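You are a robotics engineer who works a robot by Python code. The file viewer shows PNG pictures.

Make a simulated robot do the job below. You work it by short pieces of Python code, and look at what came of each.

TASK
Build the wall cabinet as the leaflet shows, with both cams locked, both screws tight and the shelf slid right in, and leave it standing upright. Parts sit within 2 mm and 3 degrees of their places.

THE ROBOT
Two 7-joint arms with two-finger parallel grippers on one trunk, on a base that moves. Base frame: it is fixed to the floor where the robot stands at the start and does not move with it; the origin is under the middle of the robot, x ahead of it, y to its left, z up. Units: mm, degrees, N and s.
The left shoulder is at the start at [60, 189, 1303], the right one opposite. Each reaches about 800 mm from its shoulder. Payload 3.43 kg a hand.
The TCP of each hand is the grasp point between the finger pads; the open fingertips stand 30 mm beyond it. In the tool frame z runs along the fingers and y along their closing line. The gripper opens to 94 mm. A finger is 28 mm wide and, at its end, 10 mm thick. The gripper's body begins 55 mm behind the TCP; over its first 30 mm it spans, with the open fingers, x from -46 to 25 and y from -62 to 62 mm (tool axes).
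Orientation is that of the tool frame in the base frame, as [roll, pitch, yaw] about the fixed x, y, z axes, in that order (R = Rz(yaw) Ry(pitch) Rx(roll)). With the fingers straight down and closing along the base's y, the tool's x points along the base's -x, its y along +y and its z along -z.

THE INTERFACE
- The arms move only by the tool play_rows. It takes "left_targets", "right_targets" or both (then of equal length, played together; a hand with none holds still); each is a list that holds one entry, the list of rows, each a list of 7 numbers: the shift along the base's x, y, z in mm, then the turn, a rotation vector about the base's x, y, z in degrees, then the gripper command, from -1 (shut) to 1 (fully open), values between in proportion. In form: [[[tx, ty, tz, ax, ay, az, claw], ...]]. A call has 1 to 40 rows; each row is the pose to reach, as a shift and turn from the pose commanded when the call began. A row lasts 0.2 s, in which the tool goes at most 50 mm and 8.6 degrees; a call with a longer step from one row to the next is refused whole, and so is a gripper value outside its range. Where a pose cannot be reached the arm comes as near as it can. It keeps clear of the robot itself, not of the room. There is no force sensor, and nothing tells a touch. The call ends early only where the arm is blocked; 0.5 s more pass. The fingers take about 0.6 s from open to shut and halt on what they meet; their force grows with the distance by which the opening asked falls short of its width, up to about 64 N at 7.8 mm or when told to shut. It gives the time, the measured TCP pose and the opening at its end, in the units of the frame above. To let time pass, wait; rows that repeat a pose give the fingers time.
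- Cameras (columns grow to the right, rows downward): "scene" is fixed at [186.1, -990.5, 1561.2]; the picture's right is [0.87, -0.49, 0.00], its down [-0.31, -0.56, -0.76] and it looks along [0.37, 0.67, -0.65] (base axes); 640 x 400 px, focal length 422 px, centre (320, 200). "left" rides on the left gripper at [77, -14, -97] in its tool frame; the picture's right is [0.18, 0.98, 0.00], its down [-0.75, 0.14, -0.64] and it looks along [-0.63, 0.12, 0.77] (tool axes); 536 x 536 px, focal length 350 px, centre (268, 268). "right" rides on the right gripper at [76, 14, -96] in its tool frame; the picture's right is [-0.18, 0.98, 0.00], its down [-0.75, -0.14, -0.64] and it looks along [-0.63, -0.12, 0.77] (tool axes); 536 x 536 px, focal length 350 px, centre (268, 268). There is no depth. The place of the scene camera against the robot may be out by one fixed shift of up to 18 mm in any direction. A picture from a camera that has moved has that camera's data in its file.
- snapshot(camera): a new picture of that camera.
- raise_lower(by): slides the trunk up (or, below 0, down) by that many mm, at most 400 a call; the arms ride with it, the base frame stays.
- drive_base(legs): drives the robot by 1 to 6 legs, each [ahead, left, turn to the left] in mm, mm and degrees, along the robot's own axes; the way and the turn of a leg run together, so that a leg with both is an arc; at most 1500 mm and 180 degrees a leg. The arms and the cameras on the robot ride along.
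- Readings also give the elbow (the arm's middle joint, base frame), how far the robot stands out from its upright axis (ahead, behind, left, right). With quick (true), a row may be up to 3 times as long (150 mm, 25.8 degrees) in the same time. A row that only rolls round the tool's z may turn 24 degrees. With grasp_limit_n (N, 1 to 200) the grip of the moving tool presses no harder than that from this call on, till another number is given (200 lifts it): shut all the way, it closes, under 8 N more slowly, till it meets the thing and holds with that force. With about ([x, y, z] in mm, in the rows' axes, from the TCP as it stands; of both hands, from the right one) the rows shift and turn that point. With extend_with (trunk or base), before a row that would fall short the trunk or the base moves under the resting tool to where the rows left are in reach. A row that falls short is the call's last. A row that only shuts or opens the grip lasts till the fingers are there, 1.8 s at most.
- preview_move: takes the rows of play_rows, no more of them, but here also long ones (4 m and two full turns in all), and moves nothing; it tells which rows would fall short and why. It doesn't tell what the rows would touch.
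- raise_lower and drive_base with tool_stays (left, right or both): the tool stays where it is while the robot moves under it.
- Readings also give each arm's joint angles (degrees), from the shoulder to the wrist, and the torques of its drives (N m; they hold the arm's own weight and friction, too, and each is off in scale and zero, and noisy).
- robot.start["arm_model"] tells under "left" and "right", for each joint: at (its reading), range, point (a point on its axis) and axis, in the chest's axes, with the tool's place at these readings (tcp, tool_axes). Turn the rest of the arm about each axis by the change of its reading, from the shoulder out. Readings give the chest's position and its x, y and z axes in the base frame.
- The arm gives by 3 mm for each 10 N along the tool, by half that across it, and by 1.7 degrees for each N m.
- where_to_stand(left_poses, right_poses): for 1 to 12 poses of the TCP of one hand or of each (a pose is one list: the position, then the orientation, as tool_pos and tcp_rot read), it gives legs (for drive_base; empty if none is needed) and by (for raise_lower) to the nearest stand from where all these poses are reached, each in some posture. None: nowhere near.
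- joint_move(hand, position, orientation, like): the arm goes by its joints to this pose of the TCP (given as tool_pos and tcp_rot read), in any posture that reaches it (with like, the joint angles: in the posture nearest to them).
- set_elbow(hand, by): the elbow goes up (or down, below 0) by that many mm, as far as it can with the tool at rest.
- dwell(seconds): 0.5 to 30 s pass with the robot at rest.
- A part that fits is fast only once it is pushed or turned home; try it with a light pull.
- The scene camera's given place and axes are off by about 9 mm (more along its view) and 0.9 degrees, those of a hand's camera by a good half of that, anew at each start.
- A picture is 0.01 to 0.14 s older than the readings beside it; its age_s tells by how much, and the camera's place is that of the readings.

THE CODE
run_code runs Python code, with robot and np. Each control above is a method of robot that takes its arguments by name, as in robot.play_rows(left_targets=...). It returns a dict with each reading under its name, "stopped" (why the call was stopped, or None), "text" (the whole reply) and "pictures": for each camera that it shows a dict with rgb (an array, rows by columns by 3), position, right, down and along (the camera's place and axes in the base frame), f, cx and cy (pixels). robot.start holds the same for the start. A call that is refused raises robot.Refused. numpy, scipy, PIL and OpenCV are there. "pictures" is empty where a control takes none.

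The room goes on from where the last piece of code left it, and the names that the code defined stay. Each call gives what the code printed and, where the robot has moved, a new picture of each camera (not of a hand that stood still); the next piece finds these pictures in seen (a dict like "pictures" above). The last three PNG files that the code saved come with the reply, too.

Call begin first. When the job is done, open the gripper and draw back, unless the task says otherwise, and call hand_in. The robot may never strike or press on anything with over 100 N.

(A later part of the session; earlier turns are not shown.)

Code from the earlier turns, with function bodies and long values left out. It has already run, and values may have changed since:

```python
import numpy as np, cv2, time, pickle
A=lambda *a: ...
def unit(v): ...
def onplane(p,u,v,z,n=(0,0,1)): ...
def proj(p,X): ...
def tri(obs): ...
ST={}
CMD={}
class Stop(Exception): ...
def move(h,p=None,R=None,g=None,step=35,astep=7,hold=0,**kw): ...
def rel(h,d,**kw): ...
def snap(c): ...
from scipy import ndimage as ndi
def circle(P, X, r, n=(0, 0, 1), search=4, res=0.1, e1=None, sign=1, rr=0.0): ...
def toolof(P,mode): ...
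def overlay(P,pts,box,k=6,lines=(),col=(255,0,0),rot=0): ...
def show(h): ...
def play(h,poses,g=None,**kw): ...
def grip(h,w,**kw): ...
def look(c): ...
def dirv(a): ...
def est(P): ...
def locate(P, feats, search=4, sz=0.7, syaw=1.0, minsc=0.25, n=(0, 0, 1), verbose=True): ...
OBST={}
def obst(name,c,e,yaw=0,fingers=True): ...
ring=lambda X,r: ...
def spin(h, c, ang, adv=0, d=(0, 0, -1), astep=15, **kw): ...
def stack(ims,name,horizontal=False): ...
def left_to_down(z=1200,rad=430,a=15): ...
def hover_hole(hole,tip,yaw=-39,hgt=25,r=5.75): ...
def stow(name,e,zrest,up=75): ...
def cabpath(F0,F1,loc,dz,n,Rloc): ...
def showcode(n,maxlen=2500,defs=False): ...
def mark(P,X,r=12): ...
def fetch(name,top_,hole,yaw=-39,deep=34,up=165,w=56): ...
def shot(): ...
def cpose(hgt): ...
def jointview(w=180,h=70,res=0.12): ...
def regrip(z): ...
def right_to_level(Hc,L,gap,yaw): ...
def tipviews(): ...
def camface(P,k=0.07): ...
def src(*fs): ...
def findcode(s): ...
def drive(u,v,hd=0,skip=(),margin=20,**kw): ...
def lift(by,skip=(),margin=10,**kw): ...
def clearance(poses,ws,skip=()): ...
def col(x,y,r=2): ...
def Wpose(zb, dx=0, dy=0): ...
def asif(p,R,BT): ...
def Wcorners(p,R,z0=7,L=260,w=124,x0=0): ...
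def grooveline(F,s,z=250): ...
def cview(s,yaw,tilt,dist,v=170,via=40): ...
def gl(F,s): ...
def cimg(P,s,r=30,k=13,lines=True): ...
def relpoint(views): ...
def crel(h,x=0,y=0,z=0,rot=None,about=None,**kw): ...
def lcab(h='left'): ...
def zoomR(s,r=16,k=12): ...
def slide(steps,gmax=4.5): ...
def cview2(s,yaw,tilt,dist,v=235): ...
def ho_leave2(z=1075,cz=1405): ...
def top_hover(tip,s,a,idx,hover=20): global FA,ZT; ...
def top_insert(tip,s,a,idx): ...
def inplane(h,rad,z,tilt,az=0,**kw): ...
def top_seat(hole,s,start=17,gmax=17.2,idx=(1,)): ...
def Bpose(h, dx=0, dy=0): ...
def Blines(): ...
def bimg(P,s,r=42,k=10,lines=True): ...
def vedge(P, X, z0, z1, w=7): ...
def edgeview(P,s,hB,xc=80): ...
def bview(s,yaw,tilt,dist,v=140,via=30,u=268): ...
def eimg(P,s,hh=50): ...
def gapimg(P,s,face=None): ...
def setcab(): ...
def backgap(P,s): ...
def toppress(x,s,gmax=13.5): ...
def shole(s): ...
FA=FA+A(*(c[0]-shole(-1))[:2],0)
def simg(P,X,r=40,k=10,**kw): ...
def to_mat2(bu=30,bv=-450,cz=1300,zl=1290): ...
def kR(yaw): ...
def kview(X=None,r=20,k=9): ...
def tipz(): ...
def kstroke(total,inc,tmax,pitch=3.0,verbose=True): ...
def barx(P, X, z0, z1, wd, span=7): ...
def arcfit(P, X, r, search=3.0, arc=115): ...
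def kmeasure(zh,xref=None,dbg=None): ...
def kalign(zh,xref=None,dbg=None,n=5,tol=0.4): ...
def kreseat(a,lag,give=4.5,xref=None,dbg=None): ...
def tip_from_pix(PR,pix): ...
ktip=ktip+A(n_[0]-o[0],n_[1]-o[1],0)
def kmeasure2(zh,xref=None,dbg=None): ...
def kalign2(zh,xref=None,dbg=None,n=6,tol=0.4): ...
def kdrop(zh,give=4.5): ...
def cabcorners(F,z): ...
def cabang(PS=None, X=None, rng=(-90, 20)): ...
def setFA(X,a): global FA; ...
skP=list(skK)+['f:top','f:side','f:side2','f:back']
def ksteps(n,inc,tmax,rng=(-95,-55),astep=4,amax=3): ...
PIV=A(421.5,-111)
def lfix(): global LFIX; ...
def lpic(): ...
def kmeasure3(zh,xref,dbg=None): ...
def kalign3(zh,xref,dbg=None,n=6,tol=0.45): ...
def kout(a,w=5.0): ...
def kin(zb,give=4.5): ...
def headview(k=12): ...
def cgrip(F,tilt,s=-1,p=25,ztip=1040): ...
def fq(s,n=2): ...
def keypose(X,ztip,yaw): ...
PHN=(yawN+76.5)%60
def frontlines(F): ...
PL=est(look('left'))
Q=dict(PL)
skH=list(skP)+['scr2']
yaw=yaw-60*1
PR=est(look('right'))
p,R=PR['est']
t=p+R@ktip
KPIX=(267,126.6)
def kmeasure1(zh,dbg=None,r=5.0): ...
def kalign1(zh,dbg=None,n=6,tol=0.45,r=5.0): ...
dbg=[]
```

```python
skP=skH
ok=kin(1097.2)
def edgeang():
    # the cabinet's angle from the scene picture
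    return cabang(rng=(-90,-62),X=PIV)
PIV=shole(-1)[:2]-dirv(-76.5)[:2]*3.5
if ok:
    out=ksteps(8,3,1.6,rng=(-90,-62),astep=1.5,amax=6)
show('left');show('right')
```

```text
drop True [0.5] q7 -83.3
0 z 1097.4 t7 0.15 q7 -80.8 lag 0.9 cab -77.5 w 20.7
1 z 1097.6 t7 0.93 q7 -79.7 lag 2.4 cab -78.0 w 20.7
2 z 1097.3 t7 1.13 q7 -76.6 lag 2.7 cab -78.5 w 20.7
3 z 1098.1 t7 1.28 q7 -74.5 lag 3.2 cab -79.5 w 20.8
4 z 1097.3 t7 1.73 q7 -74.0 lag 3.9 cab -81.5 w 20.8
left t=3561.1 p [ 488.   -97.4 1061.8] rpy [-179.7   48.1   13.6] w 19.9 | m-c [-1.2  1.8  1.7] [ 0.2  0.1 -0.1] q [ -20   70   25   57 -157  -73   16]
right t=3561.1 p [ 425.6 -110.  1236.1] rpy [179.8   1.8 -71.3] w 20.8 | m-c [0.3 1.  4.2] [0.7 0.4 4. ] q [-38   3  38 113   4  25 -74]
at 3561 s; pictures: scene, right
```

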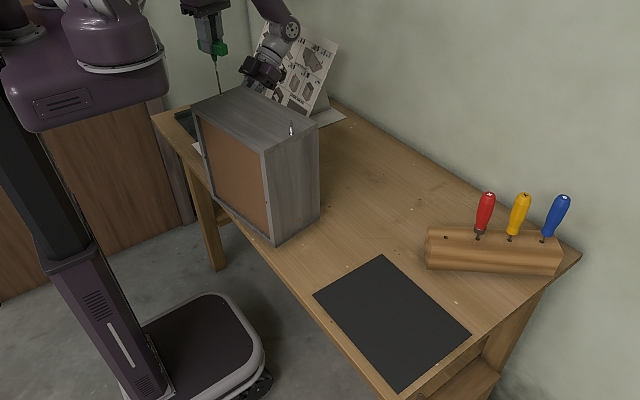

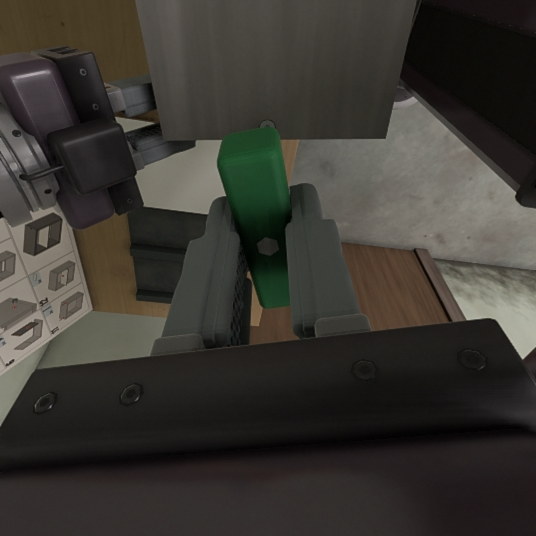

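```python
def edgefit(P,p0,p1,hw=5,n=40):
    # sub-pixel straight edge near the pixel segment p0..p1
    g=ndi.gaussian_filter(P['rgb'].astype(float),(0.8,0.8,0)); p0,p1=A(p0,dtype=float) if False else np.array(p0,float),np.array(p1,float); d=unit(p1-p0); nn=np.array([-d[1],d[0]]); pts=[]
    for t in np.linspace(0,1,n):
        c=p0+(p1-p0)*t; s=np.arange(-hw,hw+.01,0.1); X=c+s[:,None]*nn
        v=np.stack([ndi.map_coordinates(g[...,k],[X[:,1],X[:,0]],order=3) for k in range(3)],1); gr=np.linalg.norm(np.gradient(v,axis=0),axis=1); pts.append(X[gr.argmax()])
    return np.array(pts)
def relang():
    P=est(look('right')); pts=np.vstack([edgefit(P,(170,139),(215,139),hw=8,n=20),edgefit(P,(300,139),(380,138),hw=10,n=30)])
    W=np.array([onplane(P,*q,1101) for q in pts]); p,R=P['est']; L=(W-p)@R
    k=np.polyfit(L[:,1],L[:,0],1); r=L[:,0]-np.polyval(k,L[:,1]); ok=np.abs(r)<np.percentile(np.abs(r),75); k=np.polyfit(L[ok,1],L[ok,0],1)
    return round(np.degrees(np.arctan(k[0])),2)
print(relang(),relang())
cc=CMD['right'][0]+CMD['right'][1]@ktip
for i in range(2):
    spin('right',cc,2,astep=1,skip=skP); t=ST['right_joint torques'][6]; print('t7',t,'q7',ST['right_joint angles'][6],'rel',relang(),'w',ST['right_grip_width'],ST['left_grip_width'],cabang(rng=(-95,-70),X=PIV))
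    if t>2.1: break
```

```text
-9.8 -9.79
t7 1.73 q7 -71.6 rel -7.95 w 21.0 19.9 -82.0
t7 1.82 q7 -69.5 rel -6.63 w 21.0 20.0 -82.0
at 3563 s; pictures: scene, right
```

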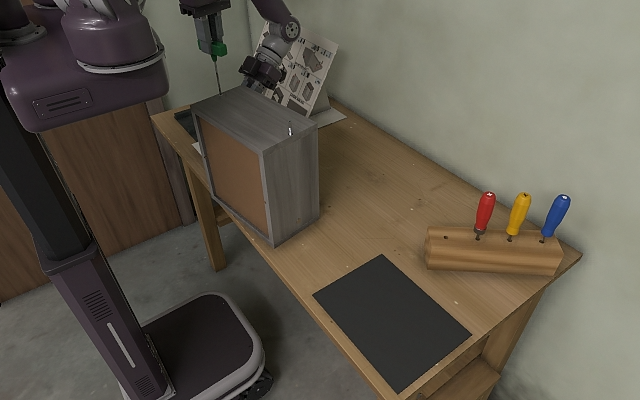

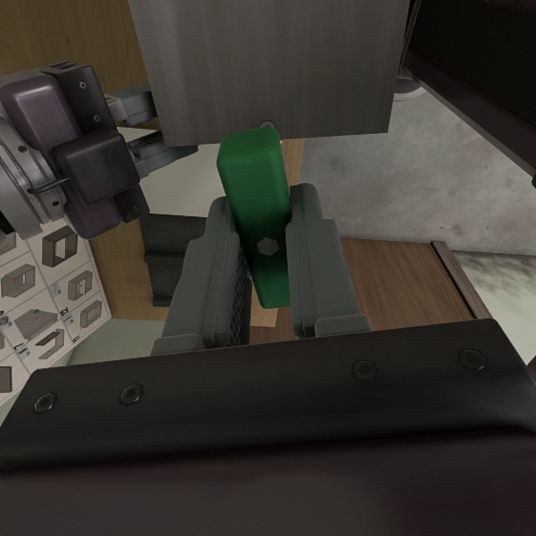

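```python
def barang(P=None):
    P=est(look('right')) if P is None else P; p,R=P['est']; im=P['rgb'].astype(float); gm=ndi.gaussian_filter((im[...,1]-0.5*(im[...,0]+im[...,2]))/(im.sum(2)/3+8),0.6)
    out=[]
    for rows in (range(165,190),range(285,300)):
        cs=[]
        for y in rows:
            r=gm[y,205:305]; th=0.5*np.median(r[r>0.25]); i=np.where(r>th)[0]; b=i.max(); a=i.min()
            cs.append((205+a-(r[a]-th)/(r[a]-r[a-1]),205+b+(r[b]-th)/(r[b]-r[b+1]),y))
        out.append(np.mean(cs,0))
    z=(p+R@A(0,0,14))[2]; W=[(onplane(P,(o[0]+o[1])/2,o[2],z)-p)@R for o in out]; d=W[0]-W[1]
    return round(np.degrees(np.arctan2(d[1],d[0])),2)
print('loaded',barang(),relang())
for i in range(3):
    spin('right',cc,2,astep=1,skip=skP); t=ST['right_joint torques'][6]; print('t7',t,'q7',ST['right_joint angles'][6],'rel',relang(),'bar',barang(),'w',ST['right_grip_width'],ST['left_grip_width'],cabang(rng=(-95,-70),X=PIV))
    if t>2.15 or ST['right_grip_width']>22: break
```

```text
loaded 2.76 -6.63
t7 1.86 q7 -68.1 rel -5.89 bar 2.72 w 21.0 20.1 -83.0
t7 2.0 q7 -66.6 rel -5.01 bar 2.75 w 21.0 20.7 -84.0
t7 1.72 q7 -64.0 rel -6.26 bar 2.61 w 21.0 20.5 -84.5
at 3565 s; pictures: scene, right
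```

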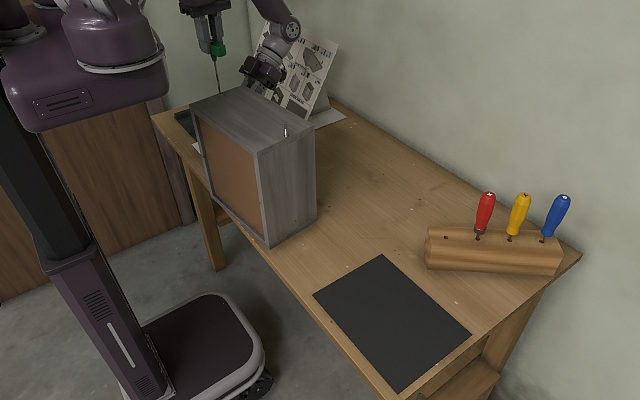

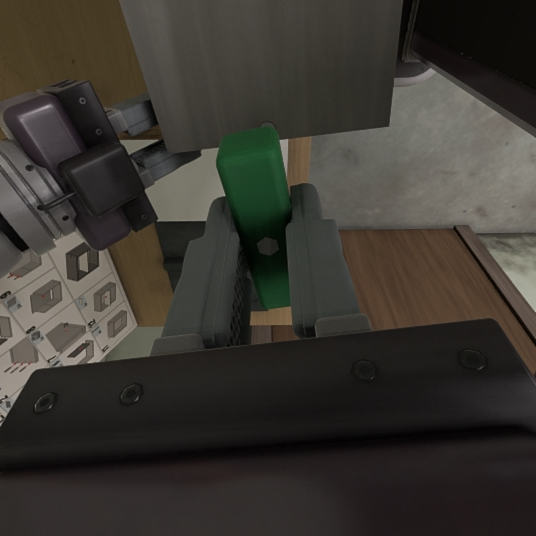

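```python
def relang():
    P=est(look('right')); p,R=P['est']; best=[]
    t=p+R@ktip; c=onplane(P,267,124,t[2]+3); im=ndi.gaussian_filter(P['rgb'].astype(float),(0.8,0.8,0)); gy,gx=np.gradient(im,axis=(0,1))
    yaw=np.degrees(np.arctan2(R[1,0],R[0,0]))
    ss=np.r_[np.linspace(-62,-38,14),np.linspace(25,72,22)]
    for a in np.arange(-100,-65,0.1):
        d=dirv(a); e=dirv(a-90)
        for o in np.arange(-10,-5.9,0.25):
            Q=np.array([proj(P,c+d*o+e*s) for s in ss[[0,-1]]]); tt=(ss-ss[0])/(ss[-1]-ss[0]); X=Q[0]+(Q[1]-Q[0])*tt[:,None]
            best.append((np.sqrt(np.sqrt(sum(ndi.map_coordinates(gy[...,k],[X[:,1],X[:,0]],order=1)**2 for k in range(3)))).mean(),a))
    a=max(best)[1]; return round(((a-yaw+180+180)%360)-180,1)
print('t7',ST['right_joint torques'][6],'rel',relang(),'bar',barang())
for i in range(5):
    spin('right',cc,-2,astep=1,skip=skP); t=ST['right_joint torques'][6]; print('t7',t,'q7',ST['right_joint angles'][6],'rel',relang(),'bar',barang(),'w',ST['right_grip_width'],ST['left_grip_width'],cabang(rng=(-95,-70),X=PIV))
    if t<0.0: break
```

```text
t7 1.72 rel 175.7 bar 2.61
t7 1.42 q7 -64.8 rel 175.0 bar 2.79 w 21.1 20.5 -84.5
t7 0.71 q7 -65.3 rel 174.2 bar 3.05 w 20.8 20.5 -84.5
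t7 0.3 q7 -67.0 rel 173.8 bar 3.19 w 20.8 20.5 -84.0
t7 -0.08 q7 -68.7 rel 173.0 bar 3.41 w 20.7 20.5 -83.5
at 3568 s; pictures: scene, right
```

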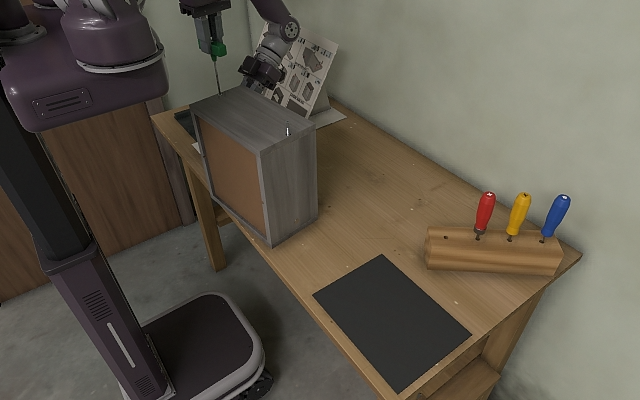

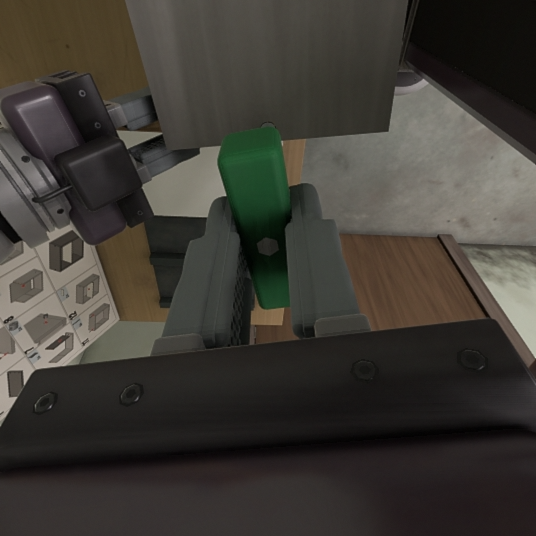

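```python
cc=CMD['right'][0]+CMD['right'][1]@ktip; mN,RN=toolof(snap('right'),'avg'); yawN=np.degrees(np.arctan2(RN[1,0],RN[0,0])); XN=mN+RN@ktip; PHN=(yawN+83.5+2)%60
off=(XN-cc)*A(1,1,0)*0.7
move('right',CMD['right'][0]+off+A(0,0,1097.2+9-cc[2]),quiet=True,free=False,step=3,tol=20,skip=skP); print(tipz(),XN)
rel('right',[0,0,55],skip=skP,step=15)
setFA(XN,-83.5)
rel('right',[30,-90,10],skip=skP,step=25)
piv=A(XN[0],XN[1],1000)
for i in range(3):
    spin('left',piv,8,d=(0,0,1),astep=2,skip=skP+['A','side','side2','back','top']); print(cabang(rng=(-90,-50),X=XN),ST['left_grip_width']); show('left')
```

```text
1107.0737873268138 [ 424.   -108.09 1096.33]
right t=3570.6 p [ 423.6 -108.4 1301. ] rpy [179.9   0.9 -77.2] w 20.7 | m-c [-0.9 -0.2  0.5] [-0.2  0.1  0.1] q [-39  -4  31 115   1  37 -64]
right t=3571.9 p [ 452.7 -198.9 1310.5] rpy [179.9   0.9 -77.2] w 20.7 | m-c [-1.2 -0.6 -0.3] [-0.1  0.   0. ] q [-20  -8  31 119   1  37 -84]
-71.5 19.9
left t=3573.1 p [ 486.1  -89.7 1062. ] rpy [-179.2   48.3   21.6] w 19.9 | m-c [-1.2  0.5  1.9] [ 0.4  0.5 -0.5] q [ -16   68   28   61 -152  -69   16]
-63.5 19.9
left t=3574.2 p [ 482.   -81.3 1061.2] rpy [-179.    48.    29.6] w 19.9 | m-c [-2.2  0.2  1.1] [ 0.6  0.3 -0.6] q [ -13   64   31   65 -147  -64   16]
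-55.0 19.9
left t=3575.4 p [ 478.6  -73.2 1060.9] rpy [-179.1   48.1   37.5] w 19.9 | m-c [-1.4  0.2  0.8] [ 0.4  0.4 -0.7] q [ -10   61   34   69 -142  -60   14]
at 3575 s; pictures: scene, right, left
```

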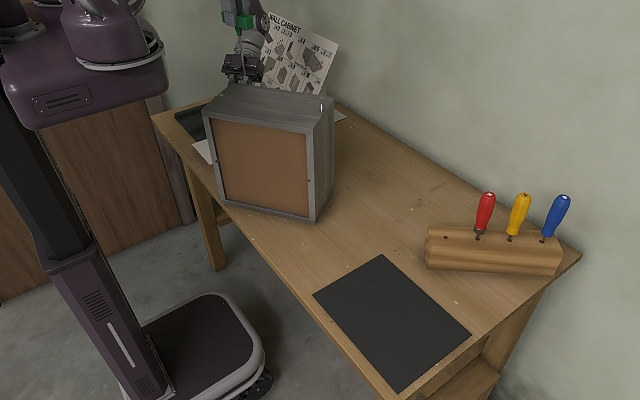

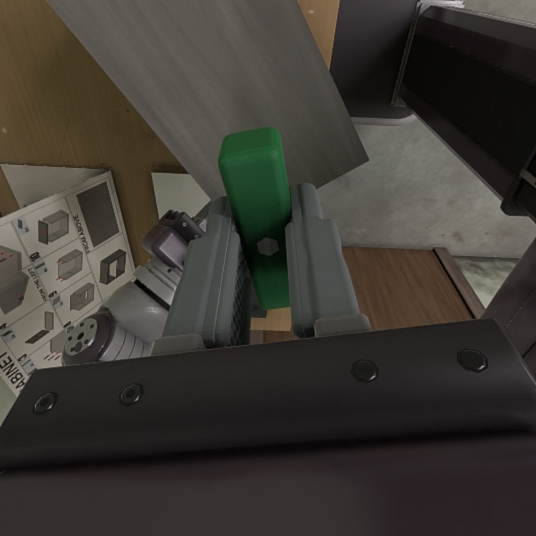

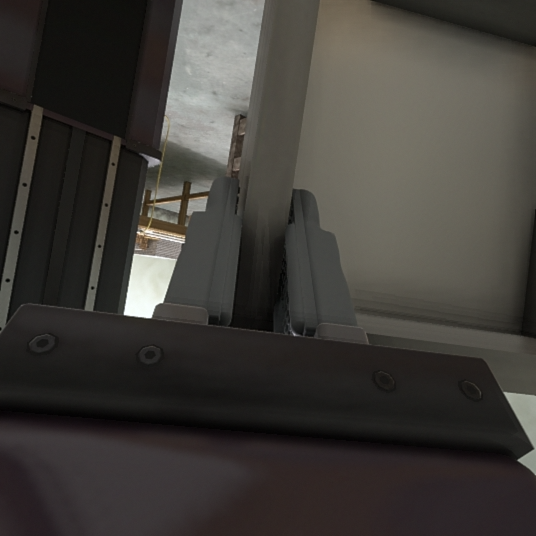

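```python
setFA(XN,-55.0); Hf=shole(1); print(Hf); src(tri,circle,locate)
views=[]
for yaw,dx in ((60,0),(141,0)):
    p,R=keypose(Hf+A(0,0,0),1152,yaw); move('right',p,R,step=25,skip=skP)
    views.append(est(look('right')))
stack([simg(P,Hf+A(0,0,25),r=26,k=11) for P in views],'a.png',True)
```

```text
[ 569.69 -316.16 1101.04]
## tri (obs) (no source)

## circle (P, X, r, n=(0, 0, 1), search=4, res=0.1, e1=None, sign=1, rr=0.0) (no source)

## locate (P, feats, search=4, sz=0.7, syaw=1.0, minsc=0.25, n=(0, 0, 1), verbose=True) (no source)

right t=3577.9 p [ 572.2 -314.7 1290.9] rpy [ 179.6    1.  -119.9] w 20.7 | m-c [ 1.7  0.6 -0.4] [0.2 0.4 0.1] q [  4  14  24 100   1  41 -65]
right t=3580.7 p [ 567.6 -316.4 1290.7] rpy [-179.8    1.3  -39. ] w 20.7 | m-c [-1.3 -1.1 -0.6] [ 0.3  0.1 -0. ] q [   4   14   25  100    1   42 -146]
at 3581 s; pictures: scene, right, a.png
```

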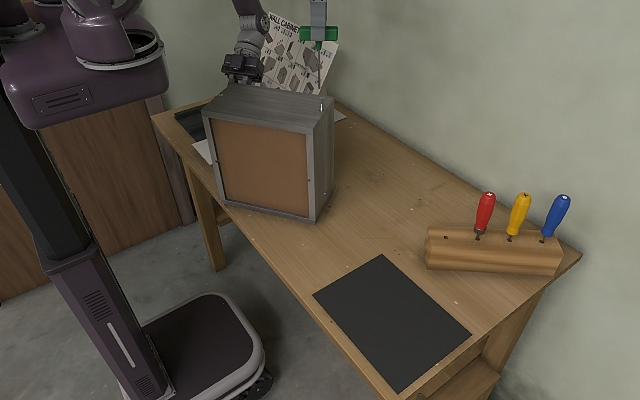

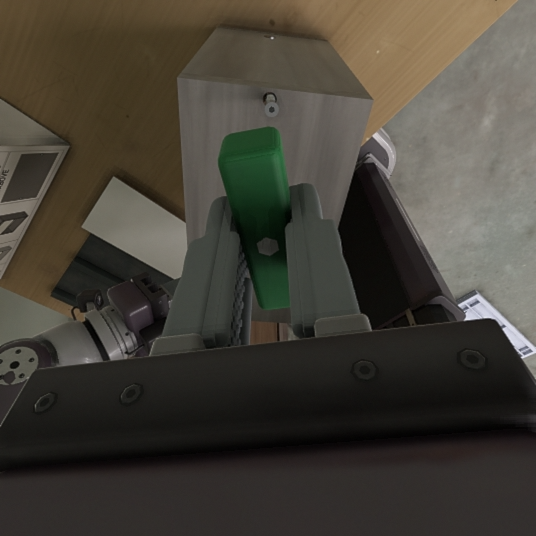

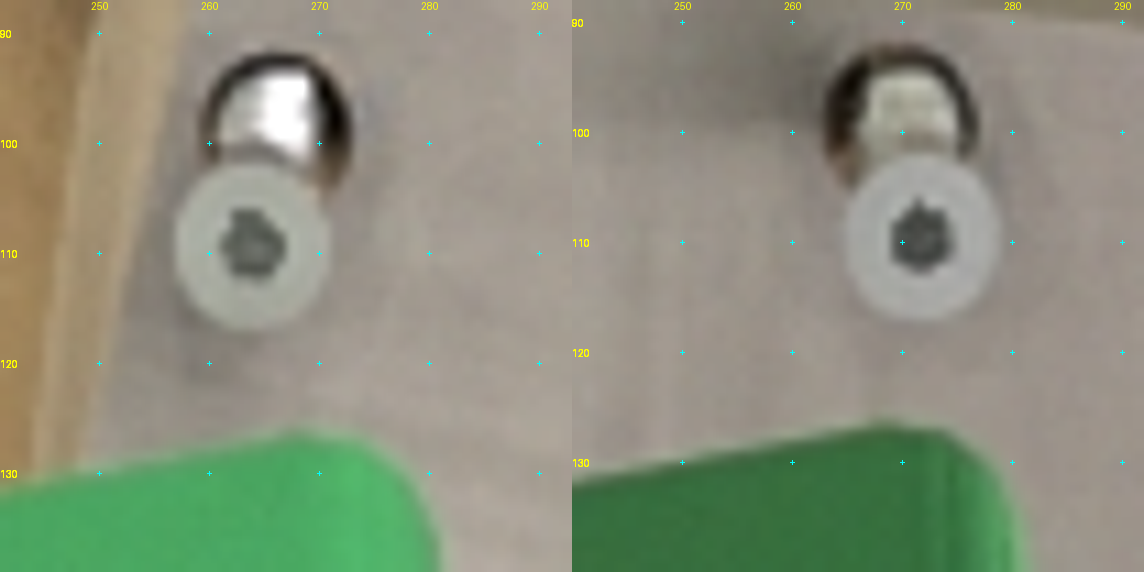

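```python
print(tri([(views[0],263.9,109.3),(views[1],271.7,109.6)]) if True else 0)
print(tri([(views[0],266.1,99.2),(views[1],270,99.3)]))
for P,a,b in ((views[0],(263.9,109.3),(266.1,99.2)),(views[1],(271.7,109.6),(270,99.3))):
    print(onplane(P,*a,1131),onplane(P,*b,1101), P['est'][0]+P['est'][1]@ktip)
```

```text
(array([ 569.25, -320.88, 1127.96]), [[-0.5, -0.6], [-0.5, 0.6]])
(array([ 568.96, -318.77, 1097.23]), [[-0.6, -0.8], [-0.6, 0.8]])
[ 568.69 -321.03 1131.  ] [ 568.34 -318.84 1101.  ] [ 569.89 -316.14 1152.57]
[ 569.91 -322.08 1131.  ] [ 569.7  -320.26 1101.  ] [ 569.43 -316.82 1152.23]
at 3581 s; pictures: none, as the robot has not moved
```

```python
OBST.pop('scr2',None)
zh=1130.8
p,R=keypose(A(569.3,-321.3),1140,141); move('right',p,R,step=5,skip=skP,free=False)
rel('right',[0,0,-5.5],quiet=True,free=False,step=3,tol=20,skip=skP)
dbg=[]; kalign1(zh,dbg); ok=kin(zh-3.0)
PR=est(look('right')); p,R=PR['est']; dbg.append(simg(PR,p+R@ktip,r=16,k=12)); stack(dbg,'b.png',True); show('right')
```

```text
right t=3581.9 p [ 570.4 -319.9 1279.7] rpy [-179.7    0.9  -39.2] w 20.7 | m-c [1.8 0.5 0.4] [ 0.1 -0.3 -0.2] q [   5   15   26  100    1   40 -146]
    err [-1.71 -0.93] 1.5 tipz 1134.0
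    err [ 3.15 -2.31] 1.4 tipz 1134.2
    err [ 2.67 -2.98] 2.5 tipz 1133.8
    err [ 1.95 -1.36] 2.7 tipz 1133.6
    err [ 0.54 -0.33] 2.7 tipz 1134.3
    err [ 0.17 -0.51] 2.6 tipz 1134.1
  drop False [3.1, 3.3, 4.3, 3.5] q7 -147.9
right t=3589.7 p [ 574.6 -326.2 1271.1] rpy [-179.3    0.9  -39.1] w 20.7 | m-c [0.7 0.5 6. ] [ 0.4 -0.6 -0.1] q [   6   17   26   98    2   39 -148]
at 3590 s; pictures: scene, right, b.png
```

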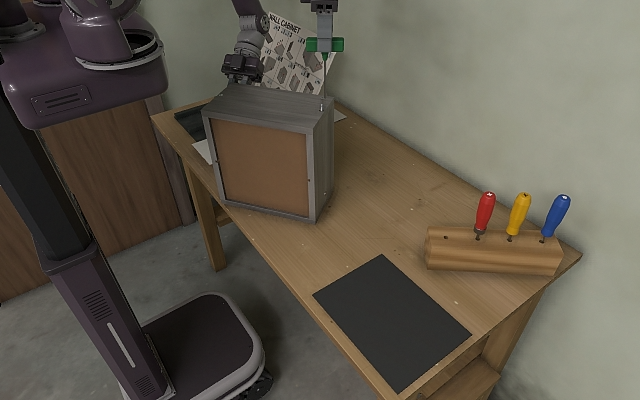

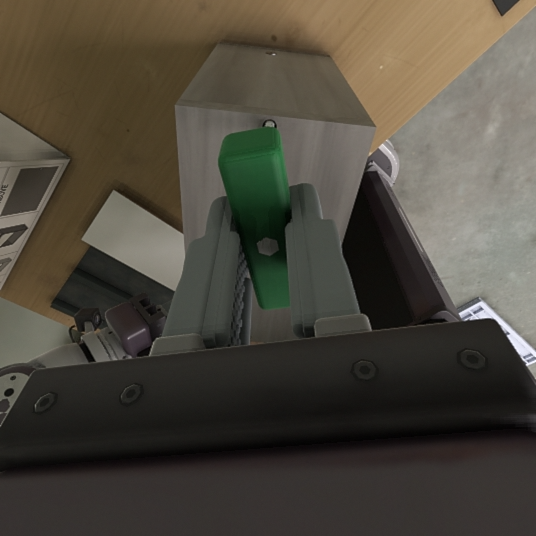

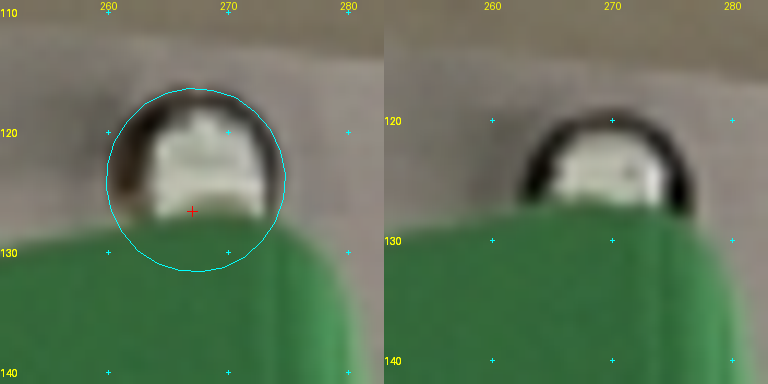

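```python
rel('right',[0,0,16],quiet=True,free=False,step=3,tol=20,skip=skP)
p,R=keypose(A(568.5,-320.5),1140,141); move('right',p,R,step=5,skip=skP,free=False)
PR=est(look('right')); p,R=PR['est']; simg(PR,p+R@ktip,r=22,k=14).save('a.png'); print(tipz())
```

```text
right t=3592.2 p [ 568.7 -318.5 1279.2] rpy [-179.8    1.   -39.1] w 20.7 | m-c [ 0.9  1.1 -0.1] [ 0.1 -0.2 -0.1] q [   4   14   26  100    1   40 -146]
1139.7173259133856
at 3592 s; pictures: scene, right, a.png
```

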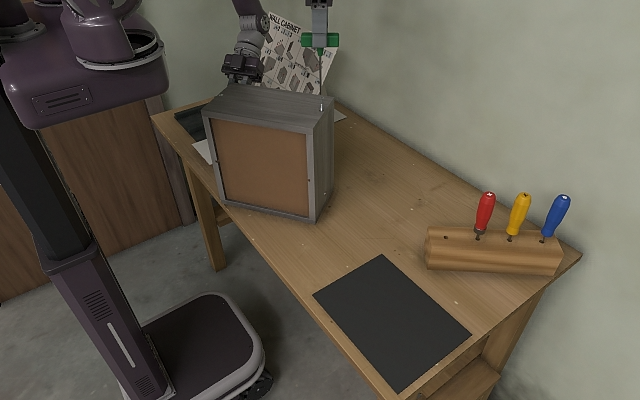

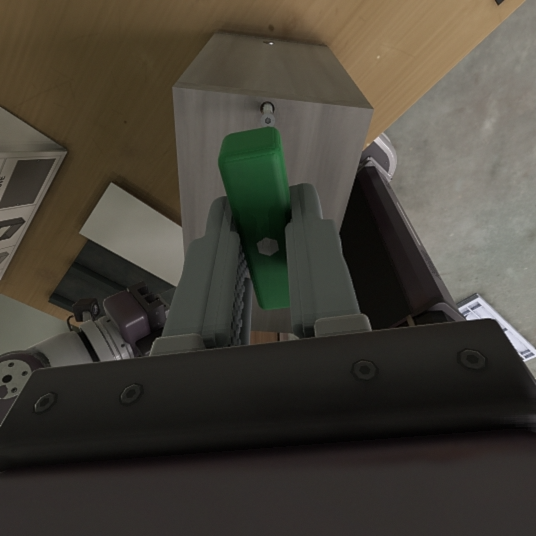

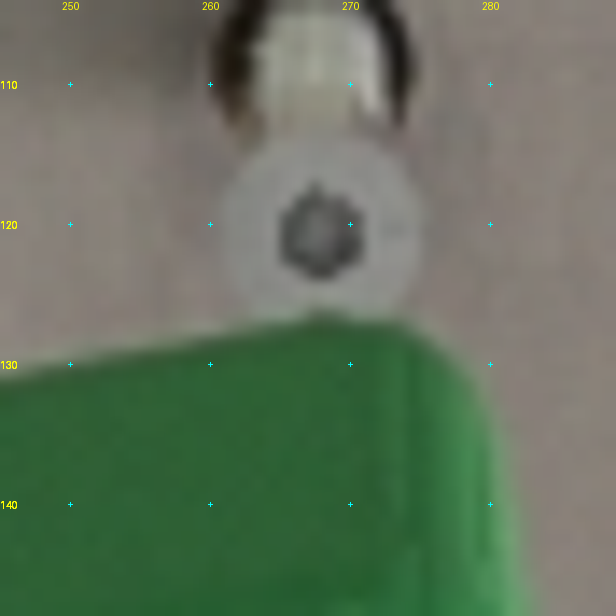

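```python
PR=est(look('right')); o=tip_from_pix(PR,KPIX); n_=tip_from_pix(PR,(268,128.9)); KPIX=(268,128.9); ktip=A(2.0,0.5,139.3); print(o,n_)
def sockpix(P,guess,rad=4.5):
    im=P['rgb'].astype(float); g=ndi.gaussian_filter(im.mean(2),0.5); green=(im[...,1]-0.5*(im[...,0]+im[...,2]))>10; green=ndi.binary_dilation(green,iterations=1)
    yy,xx=np.mgrid[100:140,245:290]; G=g[100:140,245:290]; ok=~green[100:140,245:290]; best=(-9,0,0)
    for y in np.arange(guess[1]-rad,guess[1]+rad,0.15):
        for x in np.arange(guess[0]-rad,guess[0]+rad,0.15):
            r=np.hypot(xx-x,yy-y); m=(r<6)&ok
            if ((r<3.1)&ok).sum()<7: continue
            T=np.clip((r[m]-3.1)/1.3+0.5,0,1); v=G[m]; s=np.corrcoef(T,v)[0,1]
            if s>best[0]: best=(s,x,y)
    return best
def kmeasureS(zh,dbg=None):
    PR=est(look('right')); p,R=PR['est']; t=p+R@ktip; hz=max(tipz()-zh,0); tt=onplane(PR,*KPIX,t[2])
    s,x,y=sockpix(PR,proj(PR,tt-A(0,0,hz))); c=onplane(PR,x,y,t[2]-hz)
    if dbg is not None: dbg.append(simg(PR,(c+tt)/2,r=16,k=12,lines=ring(c,2.2),pts=[tt],grid=True))
    return (c-tt)*A(1,1,0),round(float(s),2)
def kalignS(zh,dbg=None,n=6,tol=0.4):
    for i in range(n):
        dd=[]; d,sc=kmeasureS(zh,dd); print('    err',d[:2].round(2),sc,'tipz %.1f'%tipz())
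        if np.linalg.norm(d)<tol or i==n-1: break
        if sc<0.7: stack(dd,'b.png'); raise Stop('odd measure')
        rel('right',d*0.8,quiet=True,free=False,step=2,tol=20,skip=skP)
    if dbg is not None: dbg+=dd
    return d
dbg=[]; d,sc=kmeasureS(zh,dbg); print(d,sc)
rel('right',d*0.8+A(0,0,-3.5),quiet=True,free=False,step=2,tol=20,skip=skP)
kalignS(zh,dbg); stack(dbg,'b.png',True)
```

```text
[  3.66   0.07 139.3 ] [  2.06   0.46 139.33]
[ 2.01 -1.7  -0.  ] 0.97
    err [ 0.29 -0.8 ] 0.95 tipz 1136.3
    err [ 0.35 -0.09] 0.89 tipz 1135.6
at 3594 s; pictures: scene, right, b.png
```

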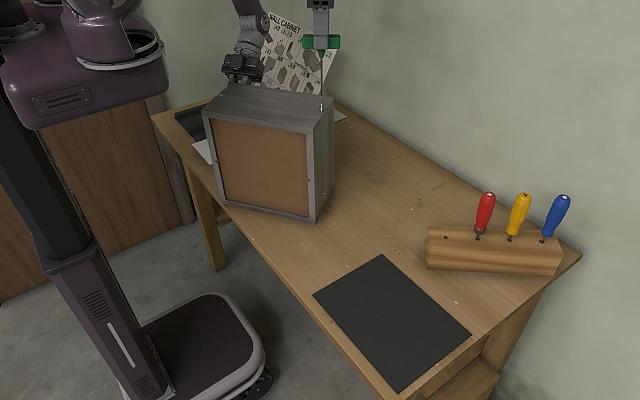

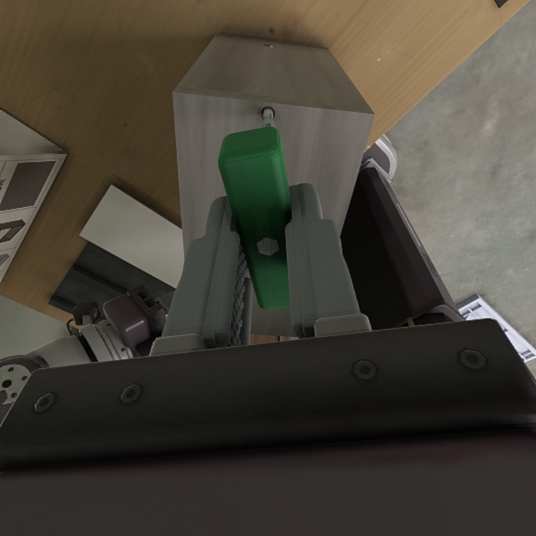

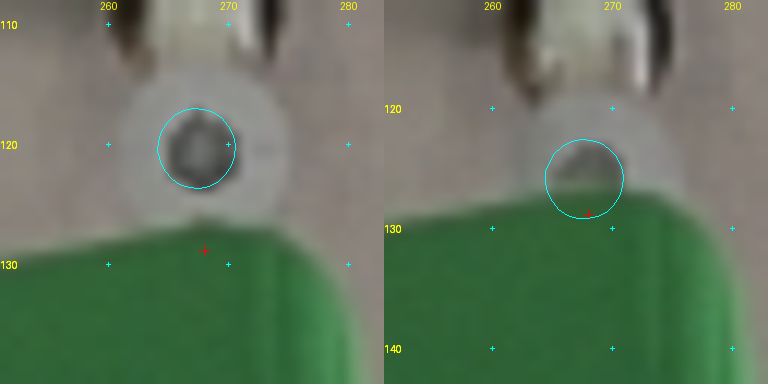

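```python
_sp=sockpix
def sockpix(P,guess,rad=4.5):
    s,x,y=_sp(P,(guess[0]-.5,guess[1]-.5),rad); return s,x+.5,y+.5
dbg=[]; kalignS(zh,dbg); ok=kin(zh-3.0)
PR=est(look('right')); p,R=PR['est']; dbg.append(simg(PR,p+R@ktip,r=16,k=12)); stack(dbg,'b.png',True); show('right')
```

```text
err [-0.23 -0.2 ] 0.93 tipz 1135.6
  drop True [1.1] q7 -146.6
right t=3595.8 p [ 570.4 -320.7 1267.4] rpy [-179.6    0.9  -39.1] w 20.7 | m-c [0.8 0.9 4.8] [ 0.2 -0.4 -0.1] q [   5   16   27   99    1   38 -147]
at 3596 s; pictures: scene, right, b.png
```

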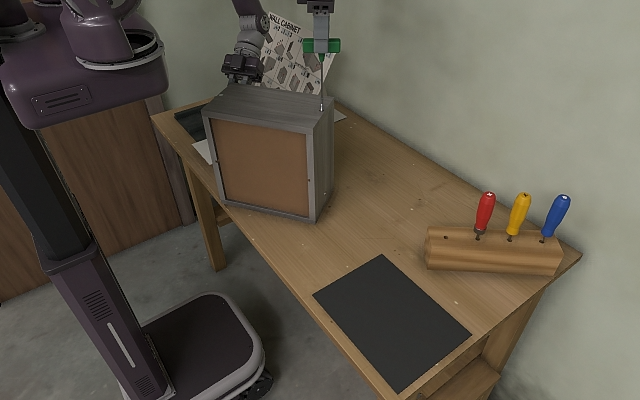

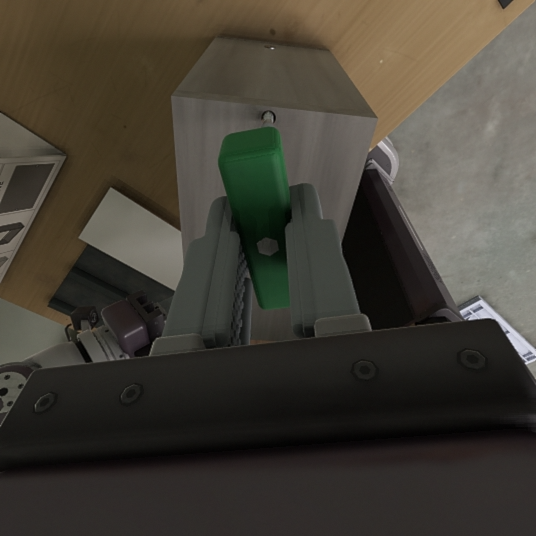

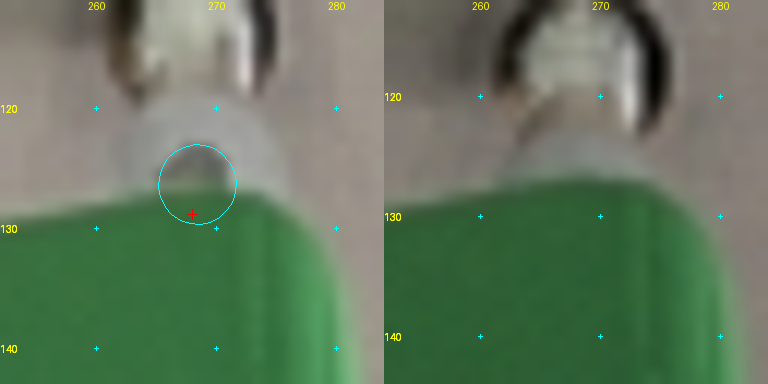

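```python
ZF=1100.1
def holeoff(dbg=None):
    PR=est(look('right')); p,R=PR['est']; t=p+R@ktip; hz=tipz()-ZF; tt=onplane(PR,*KPIX,t[2])
    c,s,_=arcfit(PR,tt-A(0,0,hz),5.5,search=3.5,arc=95)
    if dbg is not None: dbg.append(simg(PR,c,r=16,k=12,lines=ring(c,5.5),pts=[tt],grid=True))
    return (c-tt)*A(1,1,0),round(float(s),1)
dbg=[]; d,s=holeoff(dbg); print(d,s)
rel('right',d,quiet=True,free=False,step=1,tol=20,skip=skP); print(holeoff(dbg)); show('right')
skK=skP
a,log,lag=kstroke(300,30,1.3); print(holeoff(dbg)); stack(dbg,'b.png',True)
```

```text
[-1.87  1.56 -0.  ] 2.7
(array([-1.63,  0.98, -0.  ]), 2.7)
right t=3596.6 p [ 569.1 -318.6 1267.3] rpy [-179.5    0.4  -39. ] w 20.7 | m-c [1.3 1.4 4.7] [-0.  -0.8 -0. ] q [   4   16   27  100    1   38 -146]
turned 300 t7 [0.11, 0.1, 0.08, 0.16, 0.09, 0.17, 0.18, 0.17, 0.12, 0.18] tip z 1126.2 give [3.2 1.8 5.4] lag 0.1 q7 155.7 w 20.7
(array([-0.51, -0.  , -0.  ]), 2.4)
at 3609 s; pictures: scene, right, b.png
```

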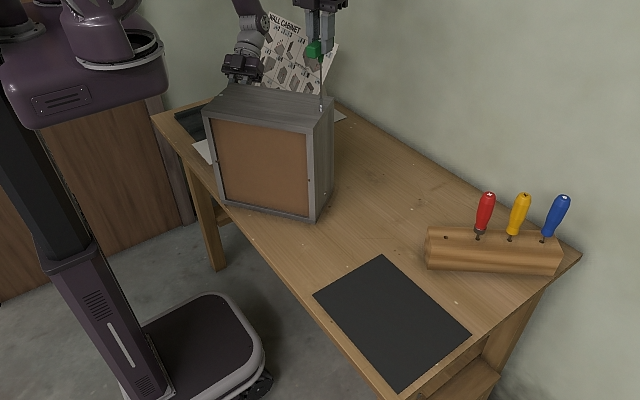

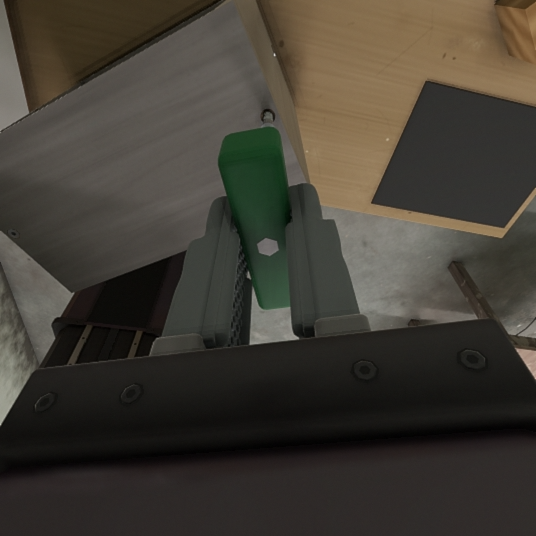

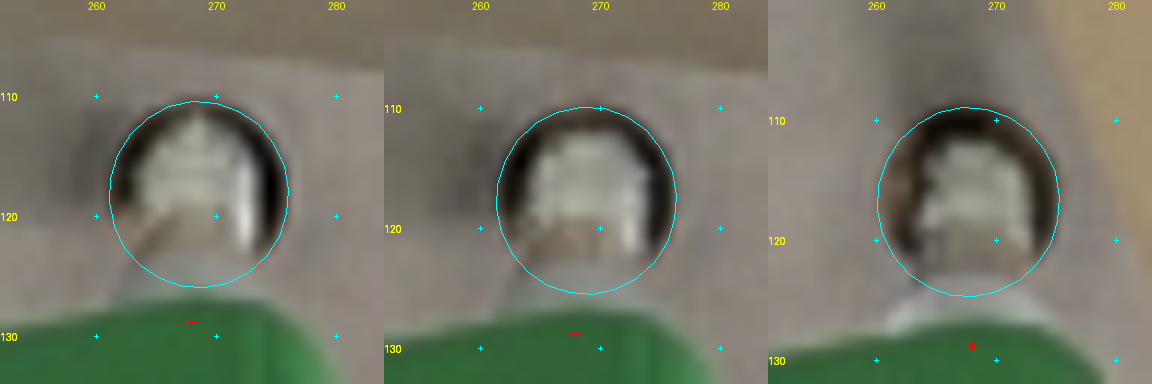

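```python
def kback(lag,a=300,dbg=None,give=4.5):
    cc=CMD['right'][0]+CMD['right'][1]@ktip; spin('right',cc,-(min(max(lag,0),8)+2.0),astep=5,skip=skP)
    m,Rm=toolof(snap('right'),'avg'); t=m+Rm@ktip; zb=(t[2]+tipz())/2; off=(t-cc)*A(1,1,0)*0.6; zh=zb+2.8
    move('right',CMD['right'][0]+off+A(0,0,zh+7.5-cc[2]),quiet=True,free=False,step=3,tol=20,skip=skP); cc=CMD['right'][0]+CMD['right'][1]@ktip
    spin('right',cc,-a,astep=8.4,skip=skP); print('  floor %.1f'%zb,'proud %.1f'%(zh-ZF))
    for tr in range(3):
        d,sc=kmeasureS(zh,dbg); print('    first',d[:2].round(1),sc)
        if sc<0.75: raise Stop('odd measure')
        cc=CMD['right'][0]+CMD['right'][1]@ktip
        rel('right',d*0.8+A(0,0,zh+5.0-cc[2]),quiet=True,free=False,step=2,tol=20,skip=skP)
        kalignS(zh,dbg)
        if kin(zb,give): return True
        rel('right',[0,0,12.3],quiet=True,free=False,step=3,tol=20,skip=skP)
    return False
def sockpix(P,guess,rad=5.5):
    s,x,y=_sp(P,(guess[0]-.5,guess[1]-.5),rad); return s,x+.5,y+.5
dbg=[]
try:
    for i in range(2):
        if not kback(lag,dbg=dbg): break
        a,log,lag=kstroke(302,30.2,1.3)
finally: stack(dbg,'b.png',True)
```

```text
floor 1126.4 proud 29.1
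    first [ 0.3 -1.2] 0.97
    err [-0.86 -0.47] 0.93 tipz 1134.5
    err [-0.27 -0.21] 0.96 tipz 1134.0
  drop True [-0.4] q7 -148.8
turned 301.99999999999994 t7 [0.17, 0.18, 0.22, 0.13, 0.26, 0.22, 0.16, 0.26, 0.22, 0.17] tip z 1123.3 give [1.9 2.1 4. ] lag 0.2 q7 155.6 w 20.7
  floor 1123.8 proud 26.5
    first [-0.8 -0.8] 0.98
    err [ 0.29 -0.5 ] 0.85 tipz 1131.2
    err [0.31 0.06] 0.81 tipz 1131.1
  drop True [-0.2] q7 -148.1
turned 301.99999999999994 t7 [0.27, 0.28, 0.25, 0.26, 0.29, 0.28, 0.34, 0.33, 0.33, 0.27] tip z 1121.2 give [0.2 1.3 4.4] lag 0.4 q7 155.1 w 20.7
at 3659 s; pictures: scene, right, b.png
```

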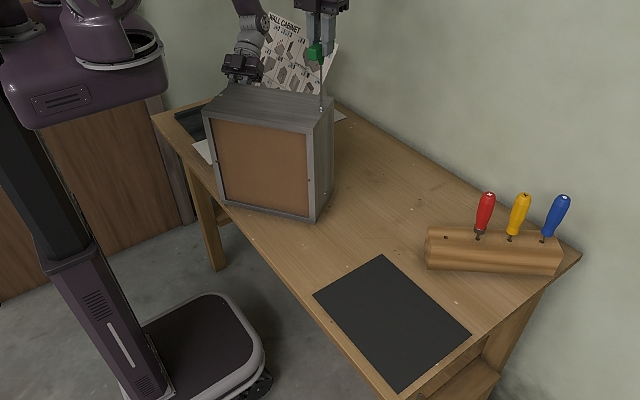

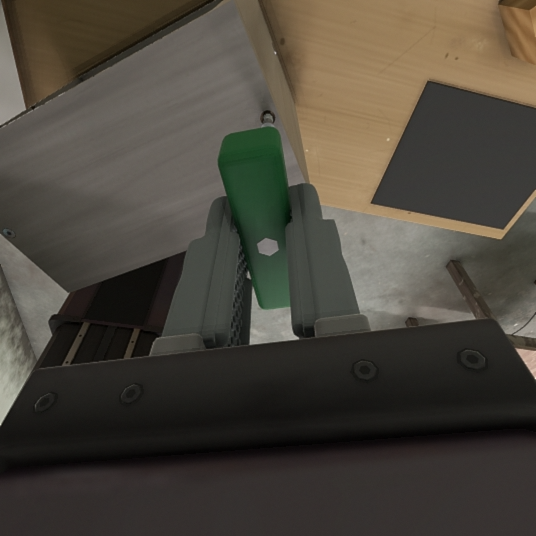

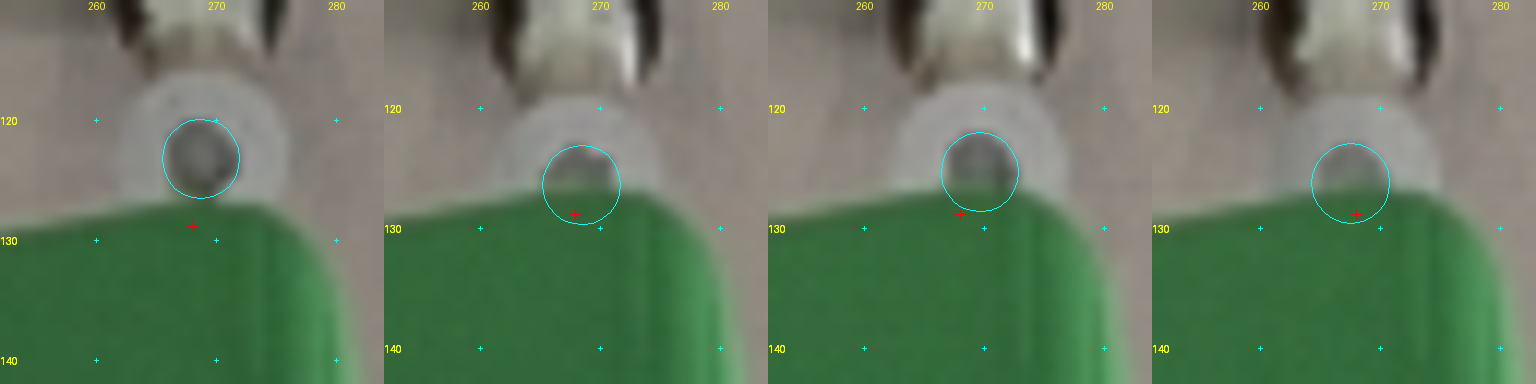

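```python
dbg=[]
try:
    for i in range(4):
        if not kback(lag,dbg=dbg): break
        a,log,lag=kstroke(302,30.2,1.3)
        print('cab',cabang(rng=(-65,-45),X=XN))
finally: stack(dbg[1::2],'b.png',True)
```

```text
floor 1120.2 proud 22.9
    first [-2.5 -1.5] 0.95
    err [ 0.38 -0.01] 0.72 tipz 1128.0
  drop True [0.1] q7 -149.1
turned 301.99999999999994 t7 [0.27, 0.4, 0.29, 0.18, 0.29, 0.34, 0.4, 0.36, 0.39, 0.39] tip z 1119.2 give [2.5 1.9 6. ] lag 0.9 q7 154.2 w 20.7
cab -54.5
  floor 1118.0 proud 20.7
    first [ 4.5 -0.6] 0.01
Traceback (most recent call last):
  File "code375", line 4, in <module>
    if not kback(lag,dbg=dbg): break
           ~~~~~^^^^^^^^^^^^^
  File "code374", line 8, in kback
    if sc<0.75: raise Stop('odd measure')
                ^^^^^^^^^^^^^^^^^^^^^^^^^
Stop: odd measure
at 3694 s; pictures: scene, right, b.png
```

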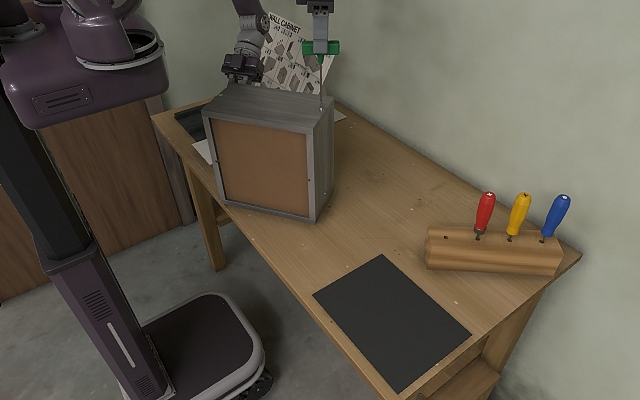

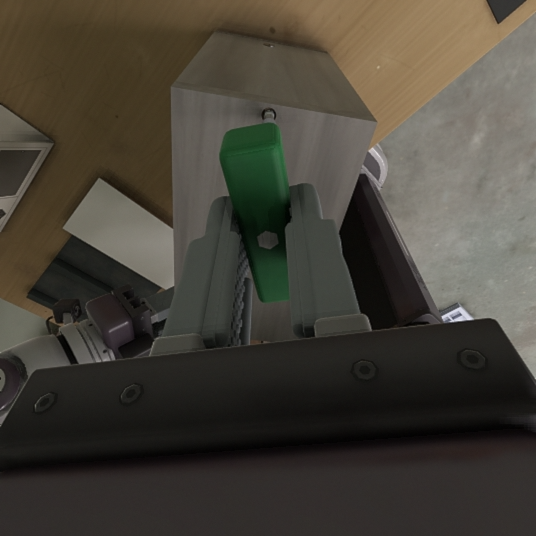

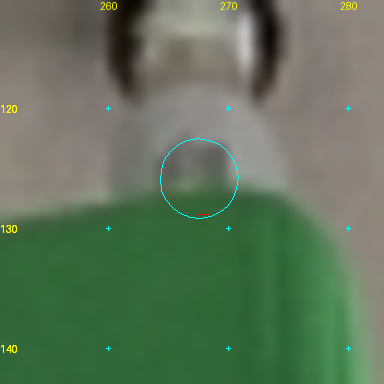

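```python
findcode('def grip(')
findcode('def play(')
ktip=A(2.0,0.5,142.6); KPIX=(268,127.2); zb=1118.0; zh=zb+2.8
rel('right',[0,0,7],quiet=True,free=False,step=3,tol=20,skip=skP)
dbg=[]; print(kmeasureS(zh,dbg),tipz()); stack(dbg,'b.png',True)
```

```text
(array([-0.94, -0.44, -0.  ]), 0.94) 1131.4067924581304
at 3695 s; pictures: scene, right, b.png
```

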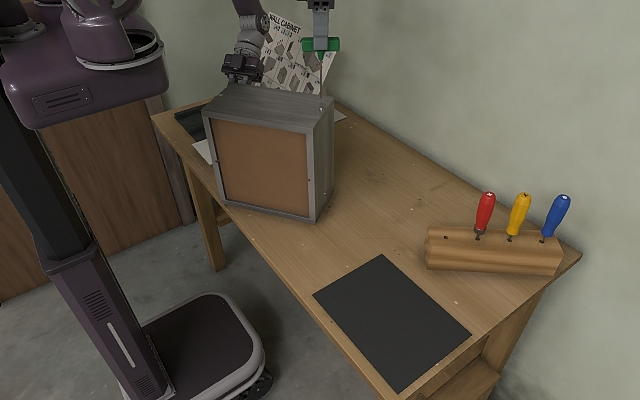

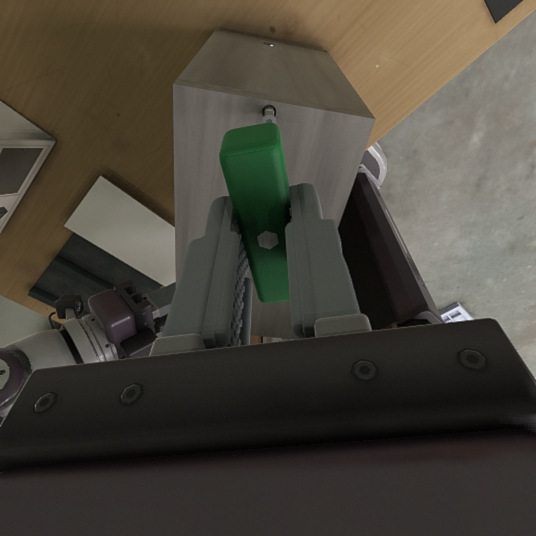

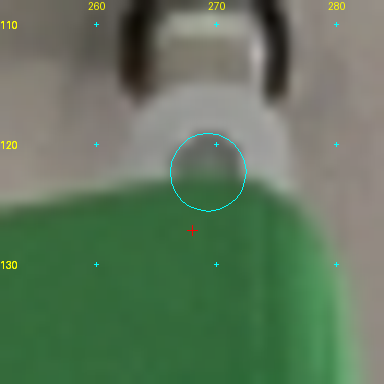

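```python
d,sc=kmeasureS(zh); rel('right',d*0.9,quiet=True,free=False,step=2,tol=20,skip=skP)
dbg=[]; kalignS(zh,dbg,n=3)
rel('right',[0,0,-6],quiet=True,free=False,step=3,tol=20,skip=skP)
ok=kin(zb)
PR=est(look('right')); p,R=PR['est']; dbg.append(simg(PR,p+R@ktip,r=16,k=12)); stack(dbg,'b.png',True); show('right')
import dis
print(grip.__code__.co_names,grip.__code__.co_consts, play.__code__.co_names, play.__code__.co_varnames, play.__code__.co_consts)
```

```text
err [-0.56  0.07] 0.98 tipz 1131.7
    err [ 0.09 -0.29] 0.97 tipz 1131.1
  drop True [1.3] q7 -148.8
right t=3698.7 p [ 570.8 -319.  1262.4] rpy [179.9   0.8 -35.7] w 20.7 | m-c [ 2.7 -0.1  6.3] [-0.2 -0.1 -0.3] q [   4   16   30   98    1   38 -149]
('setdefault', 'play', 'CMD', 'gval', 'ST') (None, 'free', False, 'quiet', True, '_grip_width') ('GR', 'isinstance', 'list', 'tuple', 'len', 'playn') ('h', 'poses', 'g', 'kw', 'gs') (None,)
at 3699 s; pictures: scene, right, b.png
```

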